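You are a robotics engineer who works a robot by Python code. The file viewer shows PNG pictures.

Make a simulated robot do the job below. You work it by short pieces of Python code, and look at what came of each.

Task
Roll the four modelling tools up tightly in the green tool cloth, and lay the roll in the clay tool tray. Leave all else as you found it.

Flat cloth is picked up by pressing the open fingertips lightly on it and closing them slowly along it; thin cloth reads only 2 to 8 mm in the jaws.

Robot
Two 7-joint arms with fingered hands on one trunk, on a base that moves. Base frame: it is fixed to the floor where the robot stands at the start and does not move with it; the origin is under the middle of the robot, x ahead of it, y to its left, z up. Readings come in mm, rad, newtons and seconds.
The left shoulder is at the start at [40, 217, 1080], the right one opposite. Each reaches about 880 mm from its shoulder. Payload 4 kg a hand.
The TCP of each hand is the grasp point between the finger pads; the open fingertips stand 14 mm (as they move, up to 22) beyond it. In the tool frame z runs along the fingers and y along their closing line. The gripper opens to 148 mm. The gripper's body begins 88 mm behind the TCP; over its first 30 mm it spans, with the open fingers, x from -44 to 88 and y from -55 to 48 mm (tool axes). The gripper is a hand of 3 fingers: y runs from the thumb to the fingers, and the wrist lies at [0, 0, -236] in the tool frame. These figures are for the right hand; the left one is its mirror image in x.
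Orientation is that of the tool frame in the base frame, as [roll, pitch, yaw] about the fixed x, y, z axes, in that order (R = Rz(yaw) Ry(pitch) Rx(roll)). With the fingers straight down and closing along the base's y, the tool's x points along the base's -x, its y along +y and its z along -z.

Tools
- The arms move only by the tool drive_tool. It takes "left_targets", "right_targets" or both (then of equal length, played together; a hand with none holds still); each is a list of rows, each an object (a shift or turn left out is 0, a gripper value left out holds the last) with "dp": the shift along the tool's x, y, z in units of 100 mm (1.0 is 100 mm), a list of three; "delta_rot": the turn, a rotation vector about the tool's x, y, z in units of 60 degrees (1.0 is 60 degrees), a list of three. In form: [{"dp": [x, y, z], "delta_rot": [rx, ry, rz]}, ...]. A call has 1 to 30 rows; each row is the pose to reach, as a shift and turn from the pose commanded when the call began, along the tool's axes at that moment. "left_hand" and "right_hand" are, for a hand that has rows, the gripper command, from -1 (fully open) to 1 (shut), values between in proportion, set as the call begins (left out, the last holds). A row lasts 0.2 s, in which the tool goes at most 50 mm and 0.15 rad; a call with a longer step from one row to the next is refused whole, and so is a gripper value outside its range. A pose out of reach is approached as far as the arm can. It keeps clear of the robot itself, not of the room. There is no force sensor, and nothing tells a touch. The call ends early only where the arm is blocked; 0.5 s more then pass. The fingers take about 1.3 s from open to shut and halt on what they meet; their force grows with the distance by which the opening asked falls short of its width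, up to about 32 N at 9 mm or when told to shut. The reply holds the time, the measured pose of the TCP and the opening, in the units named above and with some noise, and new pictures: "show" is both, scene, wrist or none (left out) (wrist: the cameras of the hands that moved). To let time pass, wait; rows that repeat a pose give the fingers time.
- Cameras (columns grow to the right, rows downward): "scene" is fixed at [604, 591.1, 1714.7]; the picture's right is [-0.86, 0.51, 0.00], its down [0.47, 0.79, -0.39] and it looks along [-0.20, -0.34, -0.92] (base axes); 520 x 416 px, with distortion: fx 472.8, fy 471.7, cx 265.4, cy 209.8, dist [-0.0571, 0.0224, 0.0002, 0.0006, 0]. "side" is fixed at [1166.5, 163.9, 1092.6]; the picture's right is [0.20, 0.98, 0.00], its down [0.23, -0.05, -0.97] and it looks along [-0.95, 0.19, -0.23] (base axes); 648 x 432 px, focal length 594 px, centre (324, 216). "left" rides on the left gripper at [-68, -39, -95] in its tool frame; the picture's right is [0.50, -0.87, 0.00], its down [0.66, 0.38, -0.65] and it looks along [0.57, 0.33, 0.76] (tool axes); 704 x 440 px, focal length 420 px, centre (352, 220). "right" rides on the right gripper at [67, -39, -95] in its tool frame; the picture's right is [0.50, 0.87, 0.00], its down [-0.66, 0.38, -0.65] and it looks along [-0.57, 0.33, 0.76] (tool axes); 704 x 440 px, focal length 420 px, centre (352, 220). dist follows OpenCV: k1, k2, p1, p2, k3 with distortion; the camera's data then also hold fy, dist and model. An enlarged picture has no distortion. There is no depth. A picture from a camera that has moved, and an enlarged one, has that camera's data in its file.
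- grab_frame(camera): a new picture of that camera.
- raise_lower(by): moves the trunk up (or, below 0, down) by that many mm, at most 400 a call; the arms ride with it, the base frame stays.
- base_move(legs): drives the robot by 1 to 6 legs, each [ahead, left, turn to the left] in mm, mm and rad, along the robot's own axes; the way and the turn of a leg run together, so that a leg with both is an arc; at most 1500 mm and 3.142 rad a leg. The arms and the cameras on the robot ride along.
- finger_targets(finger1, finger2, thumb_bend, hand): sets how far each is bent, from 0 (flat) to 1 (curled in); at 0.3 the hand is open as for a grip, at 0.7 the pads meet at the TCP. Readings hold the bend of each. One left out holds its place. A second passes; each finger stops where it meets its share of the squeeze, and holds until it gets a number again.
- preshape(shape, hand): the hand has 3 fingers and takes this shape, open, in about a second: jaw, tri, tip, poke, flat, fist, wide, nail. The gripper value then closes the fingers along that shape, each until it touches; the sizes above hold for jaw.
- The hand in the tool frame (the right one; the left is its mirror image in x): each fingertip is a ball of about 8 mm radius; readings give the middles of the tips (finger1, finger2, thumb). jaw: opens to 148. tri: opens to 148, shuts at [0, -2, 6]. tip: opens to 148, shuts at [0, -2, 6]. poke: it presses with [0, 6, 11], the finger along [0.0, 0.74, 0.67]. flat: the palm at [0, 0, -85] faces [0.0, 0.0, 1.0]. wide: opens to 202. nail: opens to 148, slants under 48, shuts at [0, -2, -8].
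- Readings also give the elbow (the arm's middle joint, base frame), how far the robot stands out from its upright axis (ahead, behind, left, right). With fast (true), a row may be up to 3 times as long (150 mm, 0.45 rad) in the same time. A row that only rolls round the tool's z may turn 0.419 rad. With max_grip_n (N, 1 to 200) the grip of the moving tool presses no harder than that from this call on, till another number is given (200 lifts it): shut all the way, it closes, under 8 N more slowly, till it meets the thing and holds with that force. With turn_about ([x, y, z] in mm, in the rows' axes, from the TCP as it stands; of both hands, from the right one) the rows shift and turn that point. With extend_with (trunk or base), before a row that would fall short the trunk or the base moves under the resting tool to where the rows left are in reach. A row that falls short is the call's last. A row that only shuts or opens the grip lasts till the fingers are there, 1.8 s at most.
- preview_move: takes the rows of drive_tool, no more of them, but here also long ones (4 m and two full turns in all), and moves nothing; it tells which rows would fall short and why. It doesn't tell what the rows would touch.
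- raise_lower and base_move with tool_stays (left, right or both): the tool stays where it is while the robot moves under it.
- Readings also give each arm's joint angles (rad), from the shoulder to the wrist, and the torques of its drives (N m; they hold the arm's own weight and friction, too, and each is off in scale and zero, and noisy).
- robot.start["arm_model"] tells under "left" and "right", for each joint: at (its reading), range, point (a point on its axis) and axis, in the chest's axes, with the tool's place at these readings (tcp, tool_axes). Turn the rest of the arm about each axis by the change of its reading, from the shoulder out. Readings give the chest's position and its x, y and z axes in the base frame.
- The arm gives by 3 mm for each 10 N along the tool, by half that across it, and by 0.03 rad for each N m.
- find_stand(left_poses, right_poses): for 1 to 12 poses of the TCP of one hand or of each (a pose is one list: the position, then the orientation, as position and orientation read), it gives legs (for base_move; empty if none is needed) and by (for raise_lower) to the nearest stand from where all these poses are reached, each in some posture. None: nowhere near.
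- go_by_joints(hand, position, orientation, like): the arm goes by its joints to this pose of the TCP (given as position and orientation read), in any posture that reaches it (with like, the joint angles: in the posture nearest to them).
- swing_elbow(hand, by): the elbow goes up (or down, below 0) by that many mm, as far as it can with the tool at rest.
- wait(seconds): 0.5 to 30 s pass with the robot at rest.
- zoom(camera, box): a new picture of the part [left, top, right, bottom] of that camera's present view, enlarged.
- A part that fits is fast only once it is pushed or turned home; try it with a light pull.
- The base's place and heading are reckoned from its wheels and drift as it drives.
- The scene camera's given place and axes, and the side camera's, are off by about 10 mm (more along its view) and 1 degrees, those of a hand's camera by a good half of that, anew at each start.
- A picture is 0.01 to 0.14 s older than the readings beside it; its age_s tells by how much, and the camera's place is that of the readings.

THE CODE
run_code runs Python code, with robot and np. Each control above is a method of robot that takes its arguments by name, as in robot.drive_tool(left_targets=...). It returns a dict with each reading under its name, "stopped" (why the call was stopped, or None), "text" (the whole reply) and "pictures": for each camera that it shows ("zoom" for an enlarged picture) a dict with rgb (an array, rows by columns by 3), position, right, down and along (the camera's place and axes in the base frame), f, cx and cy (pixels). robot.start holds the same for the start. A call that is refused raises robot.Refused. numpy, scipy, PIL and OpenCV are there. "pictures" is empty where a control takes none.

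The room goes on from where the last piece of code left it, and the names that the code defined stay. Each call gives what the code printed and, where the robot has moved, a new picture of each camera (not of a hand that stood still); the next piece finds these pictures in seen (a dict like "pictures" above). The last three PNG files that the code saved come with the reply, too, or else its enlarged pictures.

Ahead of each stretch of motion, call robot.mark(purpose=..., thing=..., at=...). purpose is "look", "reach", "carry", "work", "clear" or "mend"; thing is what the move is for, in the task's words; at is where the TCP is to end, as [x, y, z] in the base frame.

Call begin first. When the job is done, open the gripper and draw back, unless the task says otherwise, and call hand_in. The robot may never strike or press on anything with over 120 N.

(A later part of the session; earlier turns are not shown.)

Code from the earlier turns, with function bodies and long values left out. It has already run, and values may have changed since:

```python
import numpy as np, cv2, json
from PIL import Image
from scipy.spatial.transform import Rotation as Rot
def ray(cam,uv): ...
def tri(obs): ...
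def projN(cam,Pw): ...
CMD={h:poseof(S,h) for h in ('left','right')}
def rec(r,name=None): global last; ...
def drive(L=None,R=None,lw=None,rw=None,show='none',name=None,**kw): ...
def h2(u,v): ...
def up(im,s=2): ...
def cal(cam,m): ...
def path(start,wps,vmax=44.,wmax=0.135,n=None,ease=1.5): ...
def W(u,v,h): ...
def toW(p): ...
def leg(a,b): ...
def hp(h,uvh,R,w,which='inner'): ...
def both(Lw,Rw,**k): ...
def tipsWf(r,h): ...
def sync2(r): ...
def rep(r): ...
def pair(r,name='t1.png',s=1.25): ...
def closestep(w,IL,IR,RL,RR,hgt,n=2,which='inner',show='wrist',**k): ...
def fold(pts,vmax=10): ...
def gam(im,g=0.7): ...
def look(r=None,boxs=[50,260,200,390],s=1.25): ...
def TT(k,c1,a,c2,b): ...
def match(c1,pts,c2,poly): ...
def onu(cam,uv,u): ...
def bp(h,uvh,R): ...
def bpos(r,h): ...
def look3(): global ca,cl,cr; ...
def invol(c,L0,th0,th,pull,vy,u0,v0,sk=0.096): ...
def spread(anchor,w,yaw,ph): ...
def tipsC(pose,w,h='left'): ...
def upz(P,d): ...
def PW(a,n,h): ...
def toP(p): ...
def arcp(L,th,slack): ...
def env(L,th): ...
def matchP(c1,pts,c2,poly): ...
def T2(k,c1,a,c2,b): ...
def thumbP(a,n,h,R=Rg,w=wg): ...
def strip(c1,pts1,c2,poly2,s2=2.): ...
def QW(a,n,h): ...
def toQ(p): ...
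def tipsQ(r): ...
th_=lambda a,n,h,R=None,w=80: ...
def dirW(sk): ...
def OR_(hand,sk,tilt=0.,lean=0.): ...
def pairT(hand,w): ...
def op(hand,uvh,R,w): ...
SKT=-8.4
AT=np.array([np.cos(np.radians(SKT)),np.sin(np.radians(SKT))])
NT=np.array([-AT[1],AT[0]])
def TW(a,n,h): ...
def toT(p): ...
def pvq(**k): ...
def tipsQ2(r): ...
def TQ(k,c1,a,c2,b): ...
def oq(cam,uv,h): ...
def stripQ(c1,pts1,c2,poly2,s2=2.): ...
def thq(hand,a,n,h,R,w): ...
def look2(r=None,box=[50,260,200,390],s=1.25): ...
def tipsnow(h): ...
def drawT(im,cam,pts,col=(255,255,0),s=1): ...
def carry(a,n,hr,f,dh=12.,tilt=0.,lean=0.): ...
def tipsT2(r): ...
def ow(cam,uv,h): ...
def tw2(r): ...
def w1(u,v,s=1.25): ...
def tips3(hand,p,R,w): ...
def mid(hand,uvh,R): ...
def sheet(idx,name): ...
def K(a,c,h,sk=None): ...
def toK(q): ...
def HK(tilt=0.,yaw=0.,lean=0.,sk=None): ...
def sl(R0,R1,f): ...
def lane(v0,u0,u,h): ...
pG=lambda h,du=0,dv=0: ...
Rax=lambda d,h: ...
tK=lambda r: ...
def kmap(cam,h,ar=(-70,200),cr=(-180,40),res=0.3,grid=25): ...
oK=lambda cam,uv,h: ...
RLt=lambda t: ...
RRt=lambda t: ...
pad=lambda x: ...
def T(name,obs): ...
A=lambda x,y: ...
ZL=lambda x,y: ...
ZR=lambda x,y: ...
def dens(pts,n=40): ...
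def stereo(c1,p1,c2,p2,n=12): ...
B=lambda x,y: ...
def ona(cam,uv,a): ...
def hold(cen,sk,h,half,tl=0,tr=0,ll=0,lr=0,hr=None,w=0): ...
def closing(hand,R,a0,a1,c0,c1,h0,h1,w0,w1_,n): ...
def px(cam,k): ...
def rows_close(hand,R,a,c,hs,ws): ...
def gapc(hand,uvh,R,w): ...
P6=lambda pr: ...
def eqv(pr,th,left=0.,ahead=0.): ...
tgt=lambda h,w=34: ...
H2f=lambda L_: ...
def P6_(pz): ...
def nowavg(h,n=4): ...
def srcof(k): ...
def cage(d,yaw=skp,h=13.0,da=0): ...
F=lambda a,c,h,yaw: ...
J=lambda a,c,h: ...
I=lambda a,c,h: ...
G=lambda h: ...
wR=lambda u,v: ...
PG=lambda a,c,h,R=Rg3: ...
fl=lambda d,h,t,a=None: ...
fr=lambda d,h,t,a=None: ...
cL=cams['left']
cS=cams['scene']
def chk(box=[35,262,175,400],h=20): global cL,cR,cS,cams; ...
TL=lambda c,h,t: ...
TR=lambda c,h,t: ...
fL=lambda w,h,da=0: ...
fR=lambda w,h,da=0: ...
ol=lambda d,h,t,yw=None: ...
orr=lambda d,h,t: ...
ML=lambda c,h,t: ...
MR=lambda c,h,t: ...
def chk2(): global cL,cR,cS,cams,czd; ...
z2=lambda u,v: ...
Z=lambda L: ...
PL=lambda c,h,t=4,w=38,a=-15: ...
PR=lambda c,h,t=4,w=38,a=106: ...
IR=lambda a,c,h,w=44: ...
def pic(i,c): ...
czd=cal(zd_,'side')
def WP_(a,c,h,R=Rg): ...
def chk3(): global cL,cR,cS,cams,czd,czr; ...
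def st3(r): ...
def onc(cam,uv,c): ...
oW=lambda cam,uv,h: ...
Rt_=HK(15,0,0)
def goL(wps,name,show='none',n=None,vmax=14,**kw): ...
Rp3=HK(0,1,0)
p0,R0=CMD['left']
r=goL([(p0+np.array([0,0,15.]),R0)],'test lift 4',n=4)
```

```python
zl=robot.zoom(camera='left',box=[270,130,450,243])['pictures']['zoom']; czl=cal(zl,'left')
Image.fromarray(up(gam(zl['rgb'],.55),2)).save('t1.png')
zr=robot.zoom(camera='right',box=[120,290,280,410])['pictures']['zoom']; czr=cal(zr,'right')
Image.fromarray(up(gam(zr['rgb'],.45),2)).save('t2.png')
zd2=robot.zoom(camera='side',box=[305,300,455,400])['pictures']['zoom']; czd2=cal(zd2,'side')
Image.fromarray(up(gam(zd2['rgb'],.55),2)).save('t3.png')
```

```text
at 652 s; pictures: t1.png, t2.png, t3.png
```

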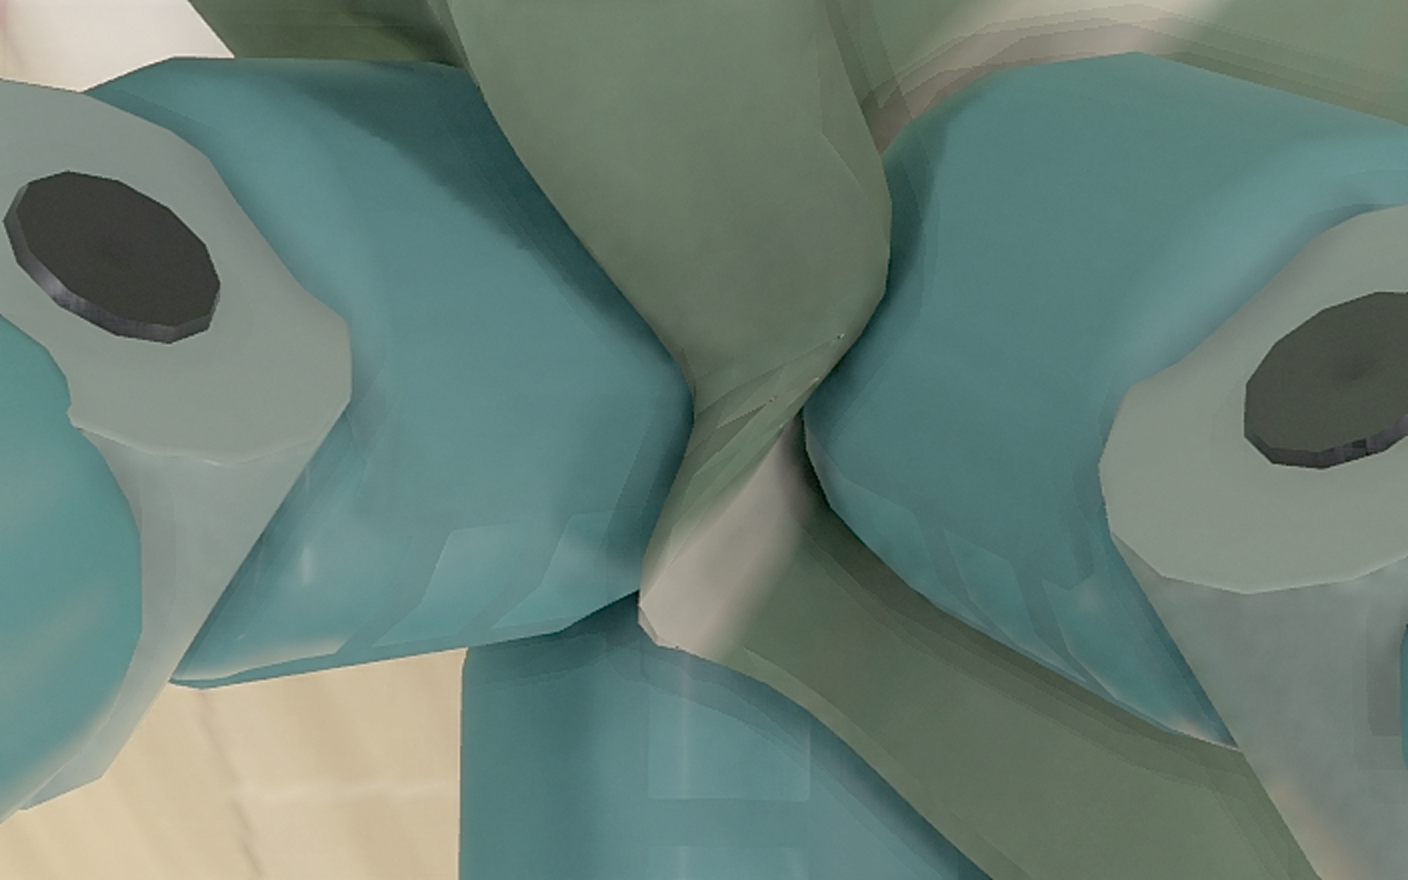

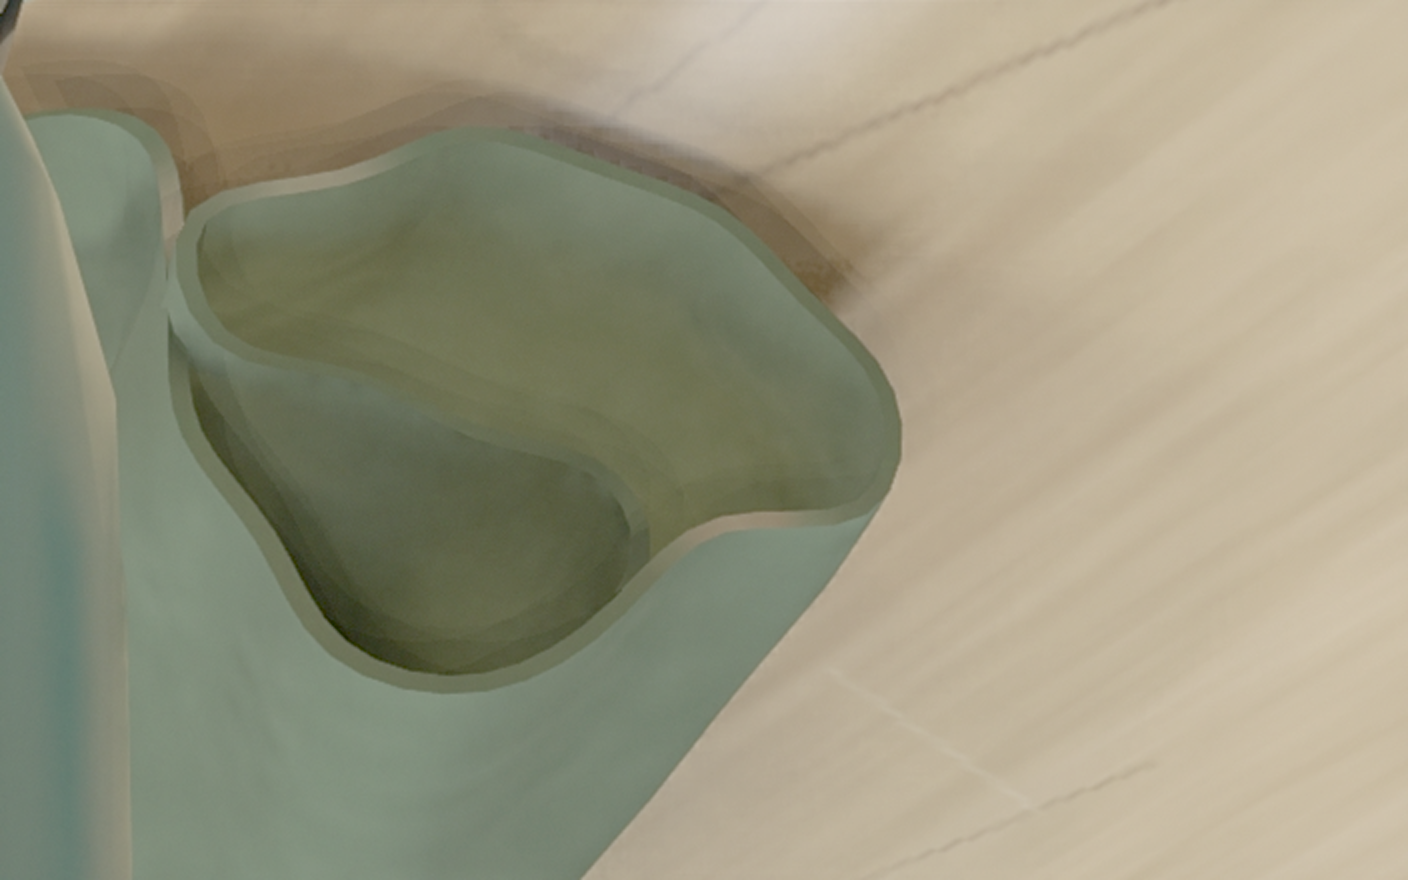

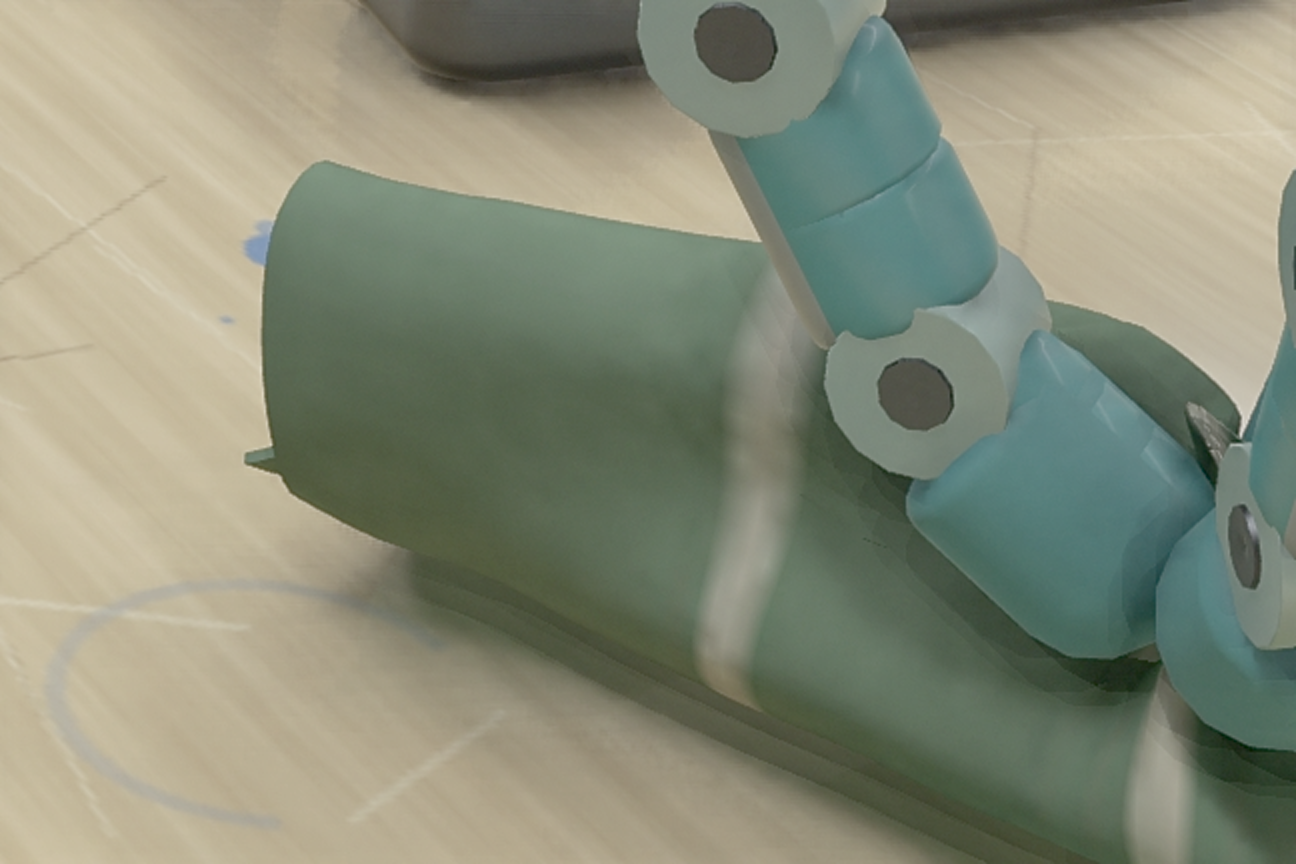

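```python
p0,R0=CMD['left']
r=goL([(p0+np.array([0,0,22.]),R0)],'test lift 5',n=5); st3(r); print(r['left_grip_width'])
chk3()
```

```text
[[45.5, -22.4, 59.5], [58.5, -21.4, 59.1], [52.8, -6.4, 60.4]] gap -0.5 [0.71, 0.71, 0.65] [[-7.3, 1.8, 4.9], [5.7, 1.1, 5.2], [0.3, -14.0, 4.0]] [16.95, -3.45, 4.89, 1.49, -0.08, 0.13, 0.02] tcp h 64.4 cmd 65.5 653.9
10.5
at 654 s; pictures: scene, left, side, t1.png, t2.png, t3.png
```

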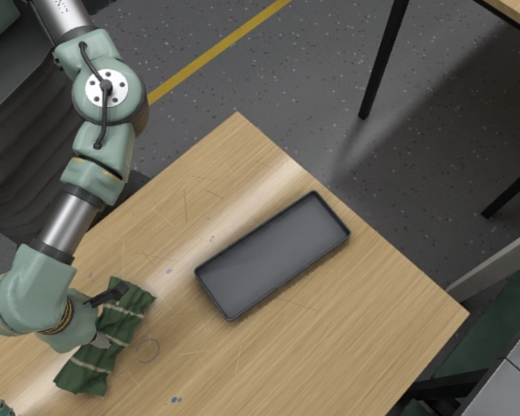

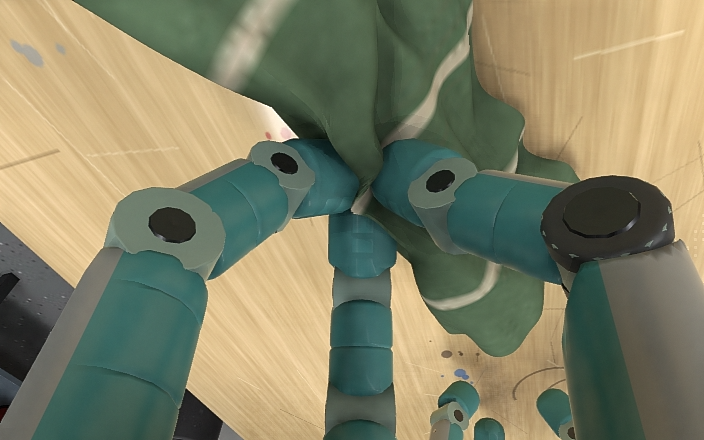

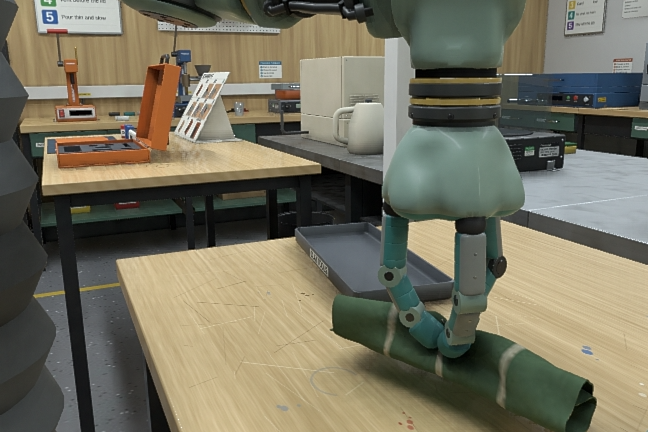

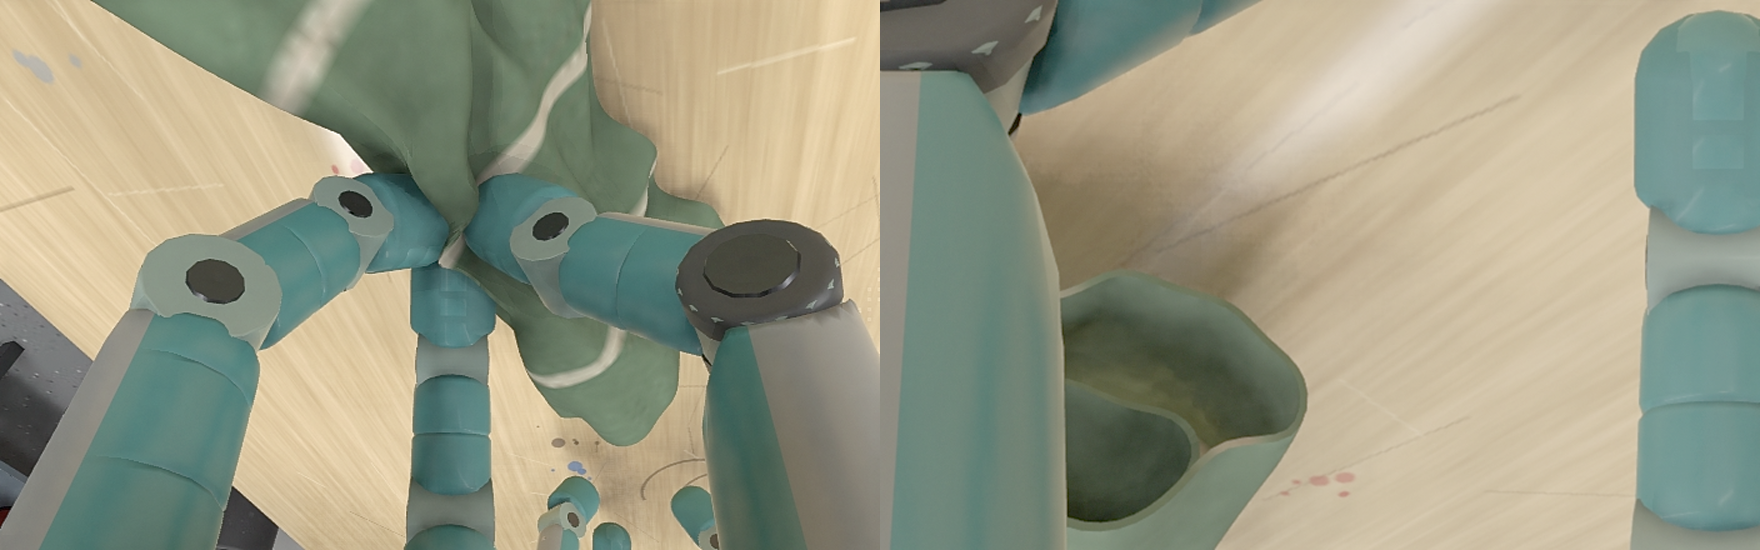

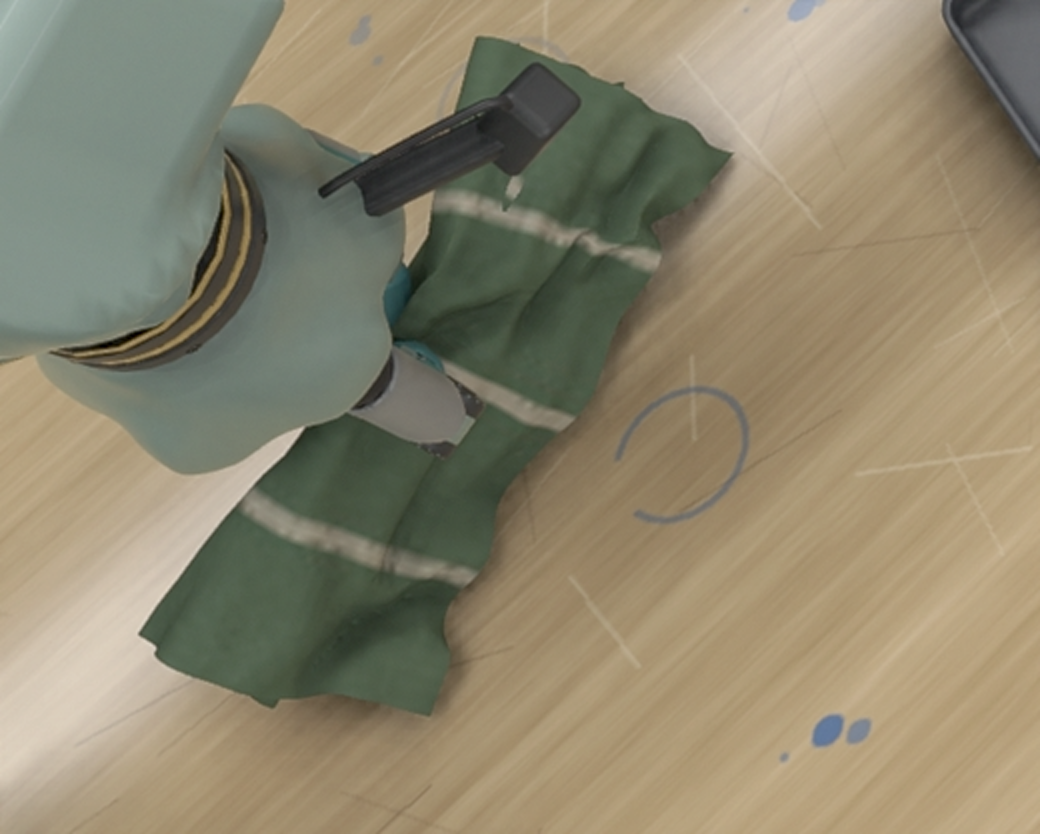

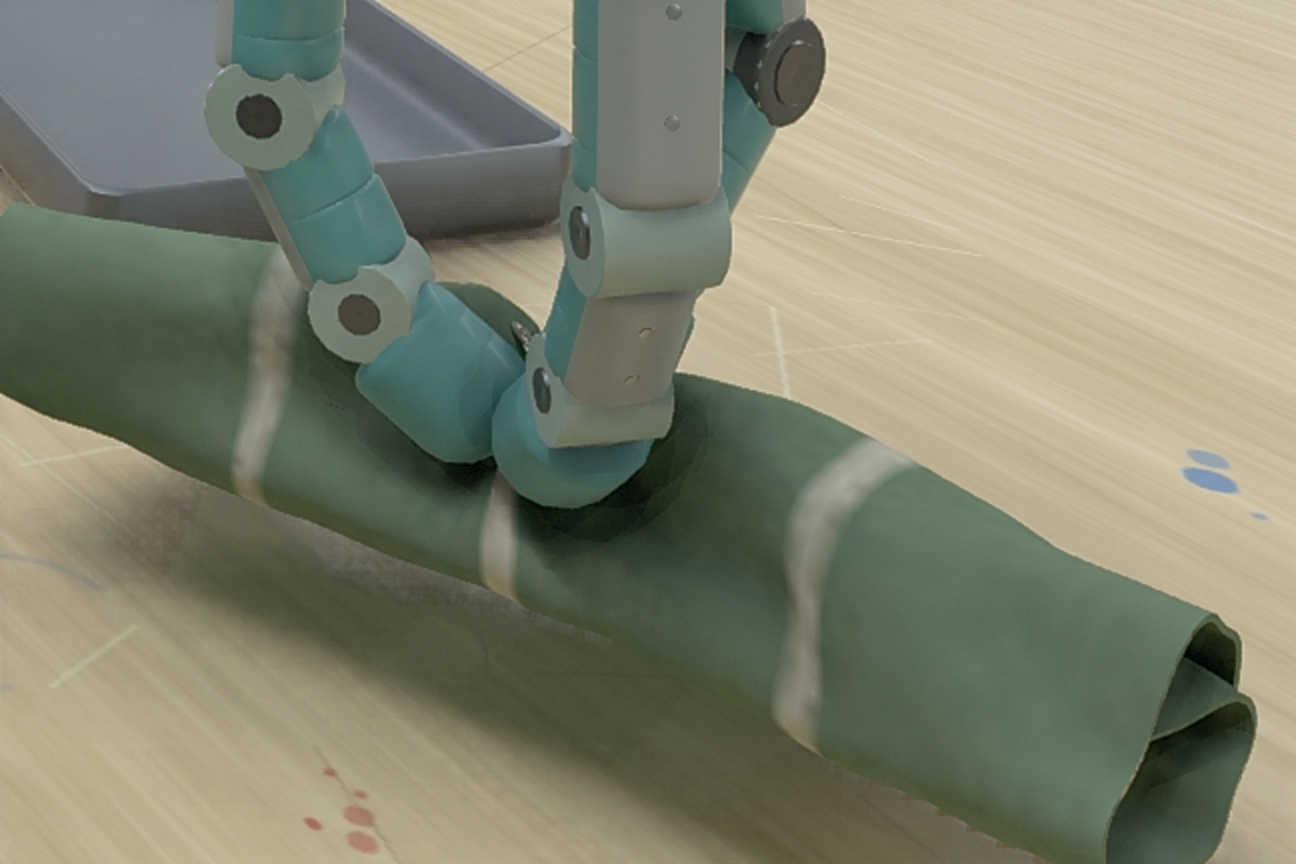

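```python
zd2=robot.zoom(camera='side',box=[305,262,560,432])['pictures']['zoom']; czd2=cal(zd2,'side')
zd3=robot.zoom(camera='side',box=[490,340,628,432])['pictures']['zoom']; czd3=cal(zd3,'side')
Image.fromarray(np.hstack([up(gam(zd2['rgb'],.6),1.3),up(gam(zd3['rgb'],.5),1.3)])).save('t3.png')
Image.fromarray(kmap(cS,42,(-80,180),(-70,70),0.25)).save('t2.png')
print('front bottom',[ona(czd,z2(*uv),a).tolist() for uv,a in [((250,500),-2),((500,595),50),((800,745),104)]])
print('top',[ona(czd,z2(*uv),a).tolist() for uv,a in [((285,245),-2),((870,440),104),((1210,615),150)]])
print('hem'); stereo(cL,[w1(*p) for p in [(588,0),(595,70),(612,118),(655,150),(655,190),(715,205)]],cS,[h2(*p) for p in [(660,255),(625,320),(600,385),(575,420),(530,460),(497,505),(490,555),(475,578),(445,615),(450,670),(432,713)]],n=10)
zt=robot.zoom(camera='scene',box=[180,175,367,325])['pictures']['zoom']; czt=cal(zt,'scene')
im=up(gam(zt['rgb'],.8),2).copy()
for a_,n_ in [(-138.5,-54),(138.5,-54),(138.5,54),(-138.5,54),(0,0)]:
    u,v=projN(czt,W(*TW(a_,n_,22))); cv2.circle(im,(int(2*u+.5),int(2*v+.5)),4,(255,0,0),-1)
Image.fromarray(im).save('t1.png')
print(AT,NT,SKT)
```

```text
front bottom [[-2.0, -26.4, 25.1], [50.0, -22.2, 28.5], [104.0, -20.2, 28.2]]
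top [[-2.0, -19.4, 68.6], [104.0, -8.9, 70.6], [150.0, -1.2, 61.6]]
hem
   [37.1 31.7  4.9] 0.0
   [44.7 30.   4.9] 0.0
   [53.1 28.2  4.6] 0.1
   [62.6 27.9  3.5] 0.0
   [ 84.3  30.  -17.2] 0.0
   [86.9 34.1 -4.1] 0.1
   [93.7 36.   1.6] 0.1
   [133.9  39.1 -37.1] 1.3
   [130.4  45.2 -19.6] 0.0
   [106.2  45.8  18.6] 0.0
[ 1.  -0.1] [0.1 1. ] -8.4
at 654 s; pictures: t3.png, t2.png, t1.png
```

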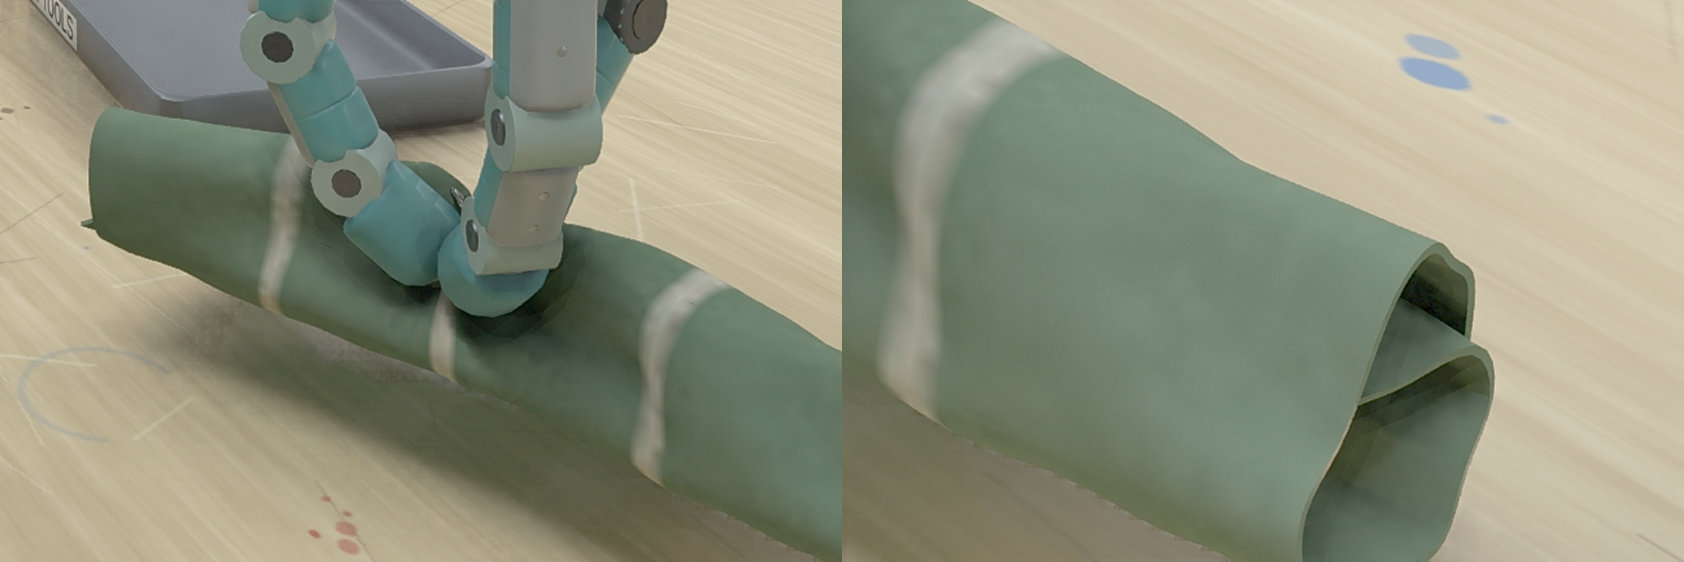

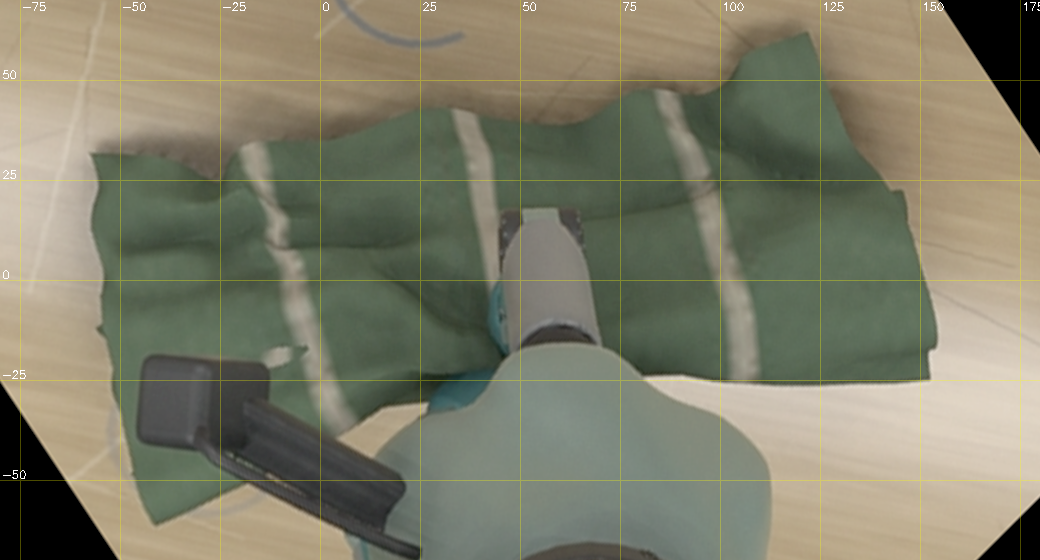

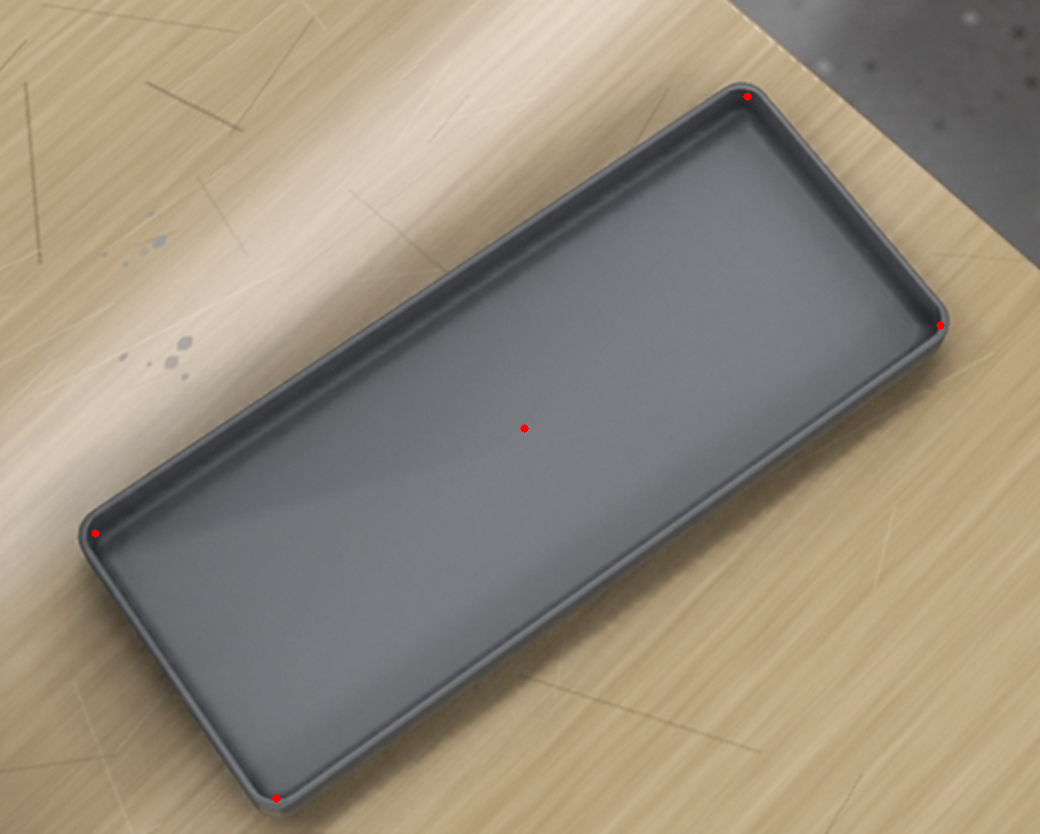

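```python
PIN=np.array([0,-4.,5.])   # pinch point in the tool frame
def TPn(a,n,h,R): return (W(*TW(a,n,h))-R.apply(PIN),R)
p0,R0=CMD['left']
print(toT(toW(p0+R0.apply(PIN))).round(1))
Rz=lambda d: Rot.from_rotvec([0,0,np.radians(d)])
DY=-25.0
RT=Rz(DY)*R0
wps=[TPn(322,-84,76,Rz(DY*.25)*R0)+(11,),TPn(255,-112,81,Rz(DY*.7)*R0)+(18,),TPn(130,-117,81,RT)+(22,),TPn(4,-116,75,RT)+(22,)]
mv=dict(L=path(CMD['left'],wps,vmax=22,ease=4))
print(len(mv['L']),pvq(**mv))
P_=np.array([toT(toW(p+R.apply(PIN))) for p,R in mv['L']]); print(P_.round(0).tolist())
```

```text
[345.1 -55.1  60.5]
24 every row is in reach
[[345.0, -56.0, 61.0], [343.0, -59.0, 63.0], [340.0, -64.0, 66.0], [335.0, -71.0, 70.0], [328.0, -78.0, 74.0], [320.0, -86.0, 76.0], [306.0, -95.0, 78.0], [290.0, -102.0, 80.0], [274.0, -108.0, 81.0], [257.0, -112.0, 81.0], [237.0, -114.0, 81.0], [216.0, -115.0, 81.0], [195.0, -116.0, 81.0], [173.0, -117.0, 81.0], [152.0, -117.0, 81.0], [131.0, -117.0, 81.0], [110.0, -117.0, 81.0], [89.0, -117.0, 80.0], [68.0, -117.0, 79.0], [46.0, -117.0, 78.0], [28.0, -117.0, 77.0], [15.0, -116.0, 76.0], [7.0, -116.0, 75.0], [4.0, -116.0, 75.0]]
at 654 s; pictures: scene, side
```

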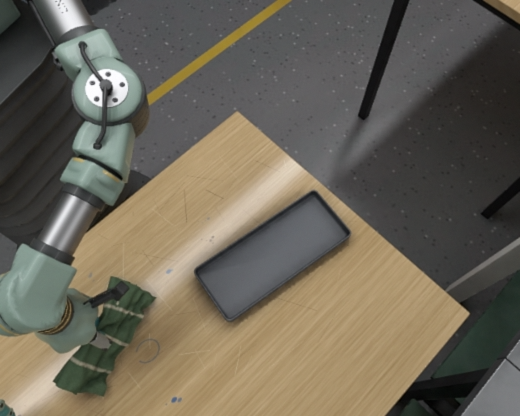

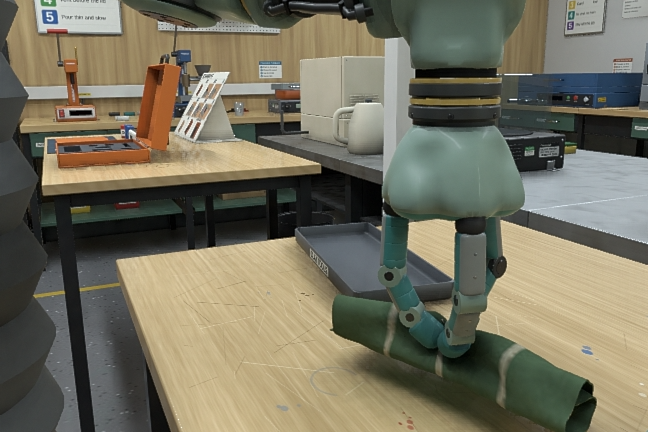

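```python
wps=[TPn(322,-84,71,Rz(DY*.25)*R0)+(11,),TPn(255,-113,74,Rz(DY*.7)*R0)+(19,),TPn(130,-119,74,RT)+(24,),TPn(4,-117,73,RT)+(24,)]
mv=dict(L=path(CMD['left'],wps,vmax=24,ease=4))
print(len(mv['L']),pvq(**mv))
robot.mark(purpose='carry',thing='the roll',at=TPn(4,5,42,RT)[0].tolist())
r=drive(**mv,name='carry 4')
def stT(r):
    t=np.array([toT(t) for t in tipsWf(r,'left')]).round(1)
    print(t.tolist(),r['left_grip_width'],r['left_bend'],r['left_fingertips'],'tcp h %.1f cmd %.1f'%(toW(np.array(r['left_position']))[2],toW(CMD['left'][0])[2]),r['time_s'],'SHORT' if 'out of reach' in r['text'] else '')
stT(r)
def chk4(sbox=[150,160,375,340],dbox=[190,205,470,362]):
    global cL,cS,czd
    cL=cal(robot.grab_frame(camera='left')['pictures']['left'],'left')
    Image.fromarray(up(gam(cL['rgb'],.7),2)).save('t1.png')
    a=robot.zoom(camera='scene',box=sbox)['pictures']['zoom']; cS=cal(a,'scene')
    Image.fromarray(up(gam(a['rgb'],.8),2)).save('t2.png')
    zd_=robot.zoom(camera='side',box=dbox)['pictures']['zoom']; czd=cal(zd_,'side')
    Image.fromarray(up(gam(zd_['rgb'],.65),2)).save('t3.png')
chk4()
```

```text
22 every row is in reach
[[-5.3, -124.3, 71.3], [8.8, -125.0, 71.7], [3.2, -108.9, 72.1]] 10.4 [0.71, 0.71, 0.65] [[-7.3, 1.8, 4.9], [6.8, 1.7, 4.5], [0.3, -14.0, 4.0]] tcp h 76.2 cmd 78.0 659.2
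at 660 s; pictures: scene, left, side, t1.png, t2.png, t3.png
```

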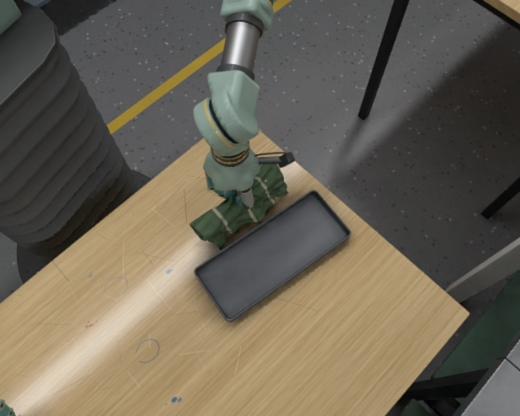

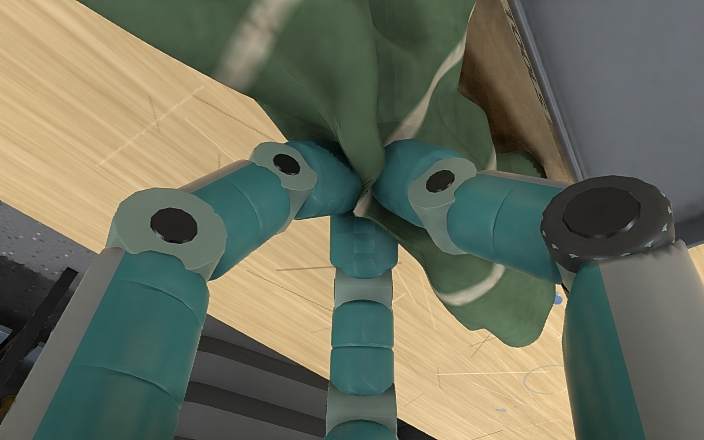

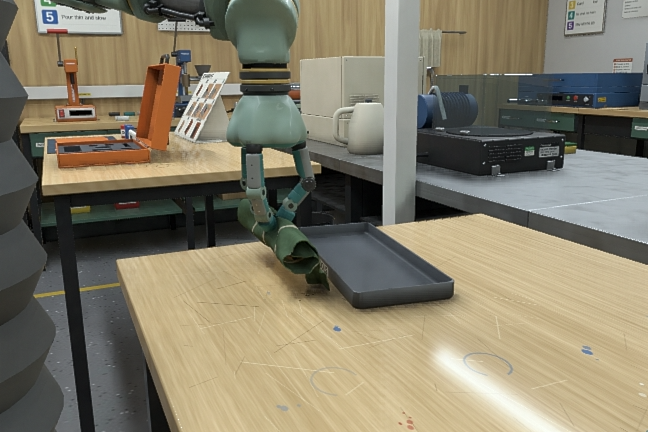

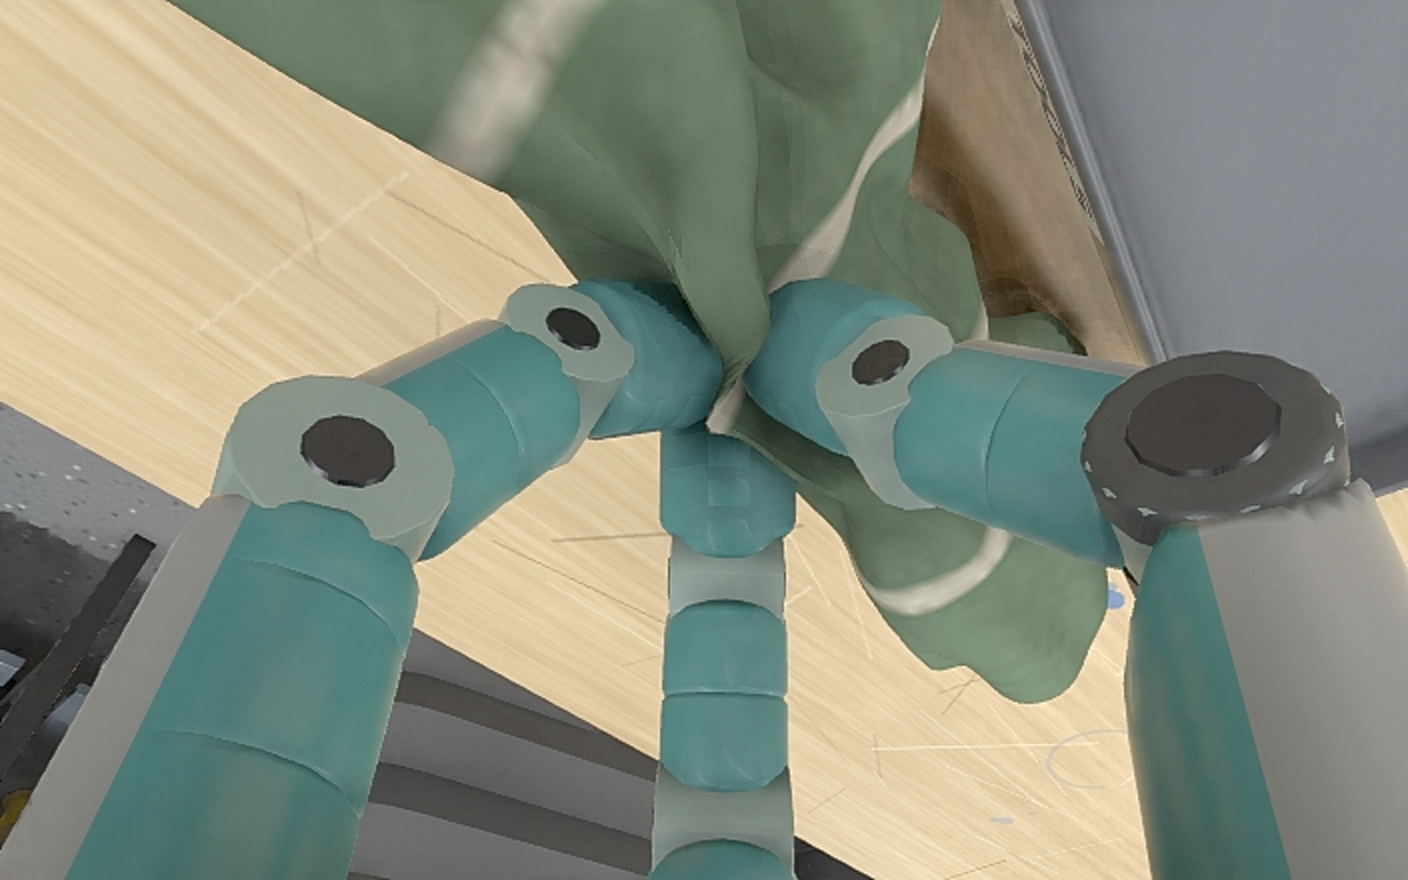

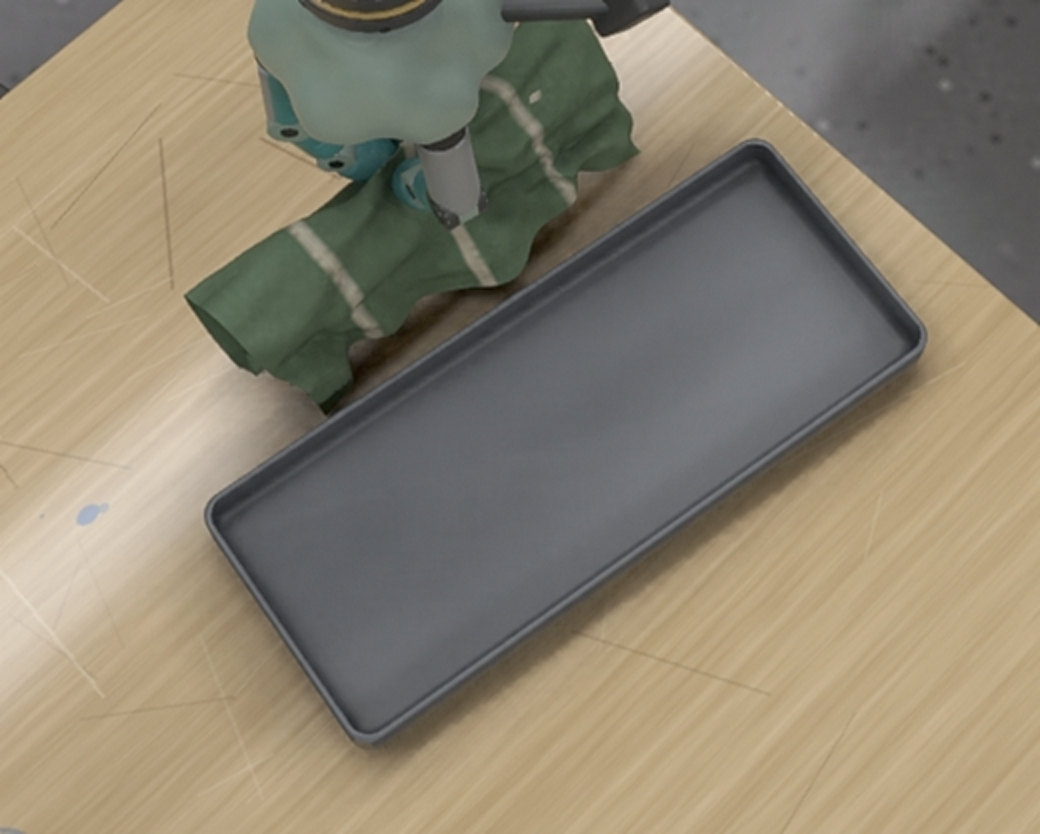

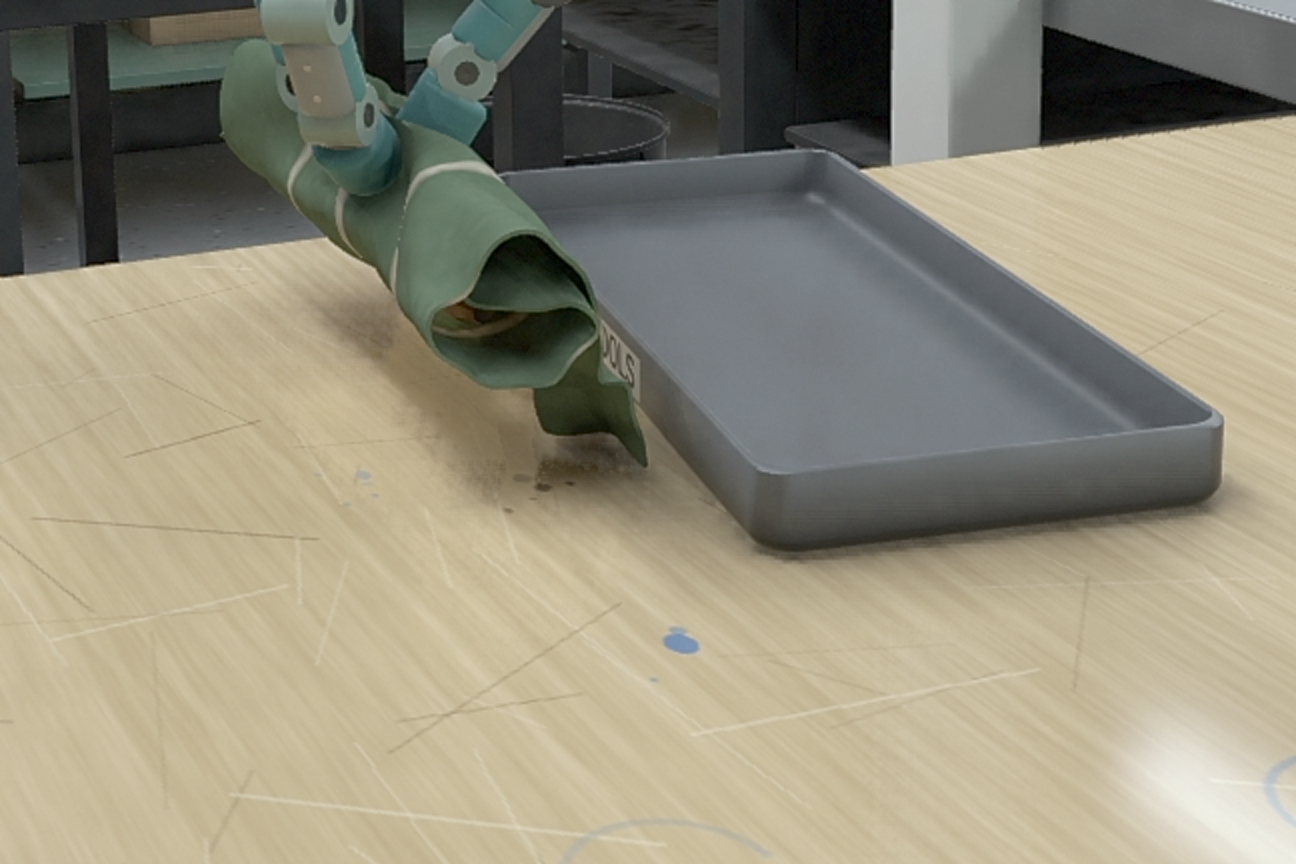

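```python
def onaT(cam,uv,a):
    o,d=ray(cam,uv); o_=toT(toW(o)); d_=toT(toW(o+d))-o_
    return (o_+d_*(a-o_[0])/d_[0]).round(1)
oT=lambda cam,uv,h: toT(ow(cam,uv,h)).round(1).tolist()
def TT_(name,obs):
    p,e=tri(obs); print(name,toT(toW(p)).round(1),np.round(e,1))
TT_('right corner',[(czd,z2(646,467)),(cS,h2(328,412))])
TT_('right front',[(czd,z2(432,325)),(cS,h2(186,297))])
print('end',[onaT(czd,z2(*uv),101).tolist() for uv in [(530,232),(432,325),(490,387),(545,385),(597,320)]])
print('stripes low',[onaT(czd,z2(*uv),a).tolist() for uv,a in [((395,295),55),((360,258),1),((300,210),-50),((225,140),-95)]])
print('rim',[onaT(czd,z2(*uv),a).tolist() for uv,a in [((765,470),140),((1215,412),140),((790,548),142)]])
zd2=robot.zoom(camera='side',box=[232,190,367,300])['pictures']['zoom']; czd2=cal(zd2,'side')
Image.fromarray(up(gam(zd2['rgb'],.55),2)).save('t3.png')
def tmap(cam,h,ar=(-160,160),nr=(-150,75),res=0.3,grid=25):
    As=np.arange(ar[0],ar[1],res); ns=np.arange(nr[1],nr[0],-res); Ag,Ng=np.meshgrid(As,ns)
    Pw=W(*TW(0,0,h))+Ag[...,None]*dirW(SKT)+Ng[...,None]*dirW(SKT+90)
    u,v=projN(cam,Pw); im=cv2.remap(np.ascontiguousarray(cam['rgb']),u.astype(np.float32),v.astype(np.float32),cv2.INTER_CUBIC); im=gam(im,.7).copy(); ov=im.copy()
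    xs=np.arange(np.ceil(ar[0]/grid)*grid,ar[1],grid); ys=np.arange(np.ceil(nr[0]/grid)*grid,nr[1],grid)
    for x in xs: c=int(round((x-ar[0])/res)); cv2.line(ov,(c,0),(c,im.shape[0]),(255,255,0),1)
    for y in ys: q=int(round((nr[1]-y)/res)); cv2.line(ov,(0,q),(im.shape[1],q),(255,255,0),1)
    im=cv2.addWeighted(im,.75,ov,.25,0)
    for x in xs: cv2.putText(im,str(int(x)),(int(round((x-ar[0])/res))+2,10),0,0.36,(255,255,255),1)
    for y in ys: cv2.putText(im,str(int(y)),(2,int(round((nr[1]-y)/res))-2),0,0.36,(255,255,255),1)
    return im
a=robot.zoom(camera='scene',box=[170,140,345,280])['pictures']['zoom']; cS2=cal(a,'scene')
Image.fromarray(tmap(cS2,50,nr=(-175,0))).save('t2.png')
```

```text
right corner [ 76.9 -69.8   1.3] [0.9 0.9]
right front [ 102.1 -128.1   51.4] [0.5 0.5]
end [[101.0, -103.5, 71.4], [101.0, -127.4, 50.9], [101.0, -113.9, 34.3], [101.0, -100.5, 33.5], [101.0, -87.6, 48.4]]
stripes low [[55.0, -127.5, 44.9], [1.0, -126.7, 39.7], [-50.0, -134.8, 40.7], [-95.0, -149.8, 52.0]]
rim [[140.0, -58.6, 21.4], [140.0, 54.8, 23.7], [142.0, -53.1, 2.5]]
at 660 s; pictures: t3.png, t2.png
```

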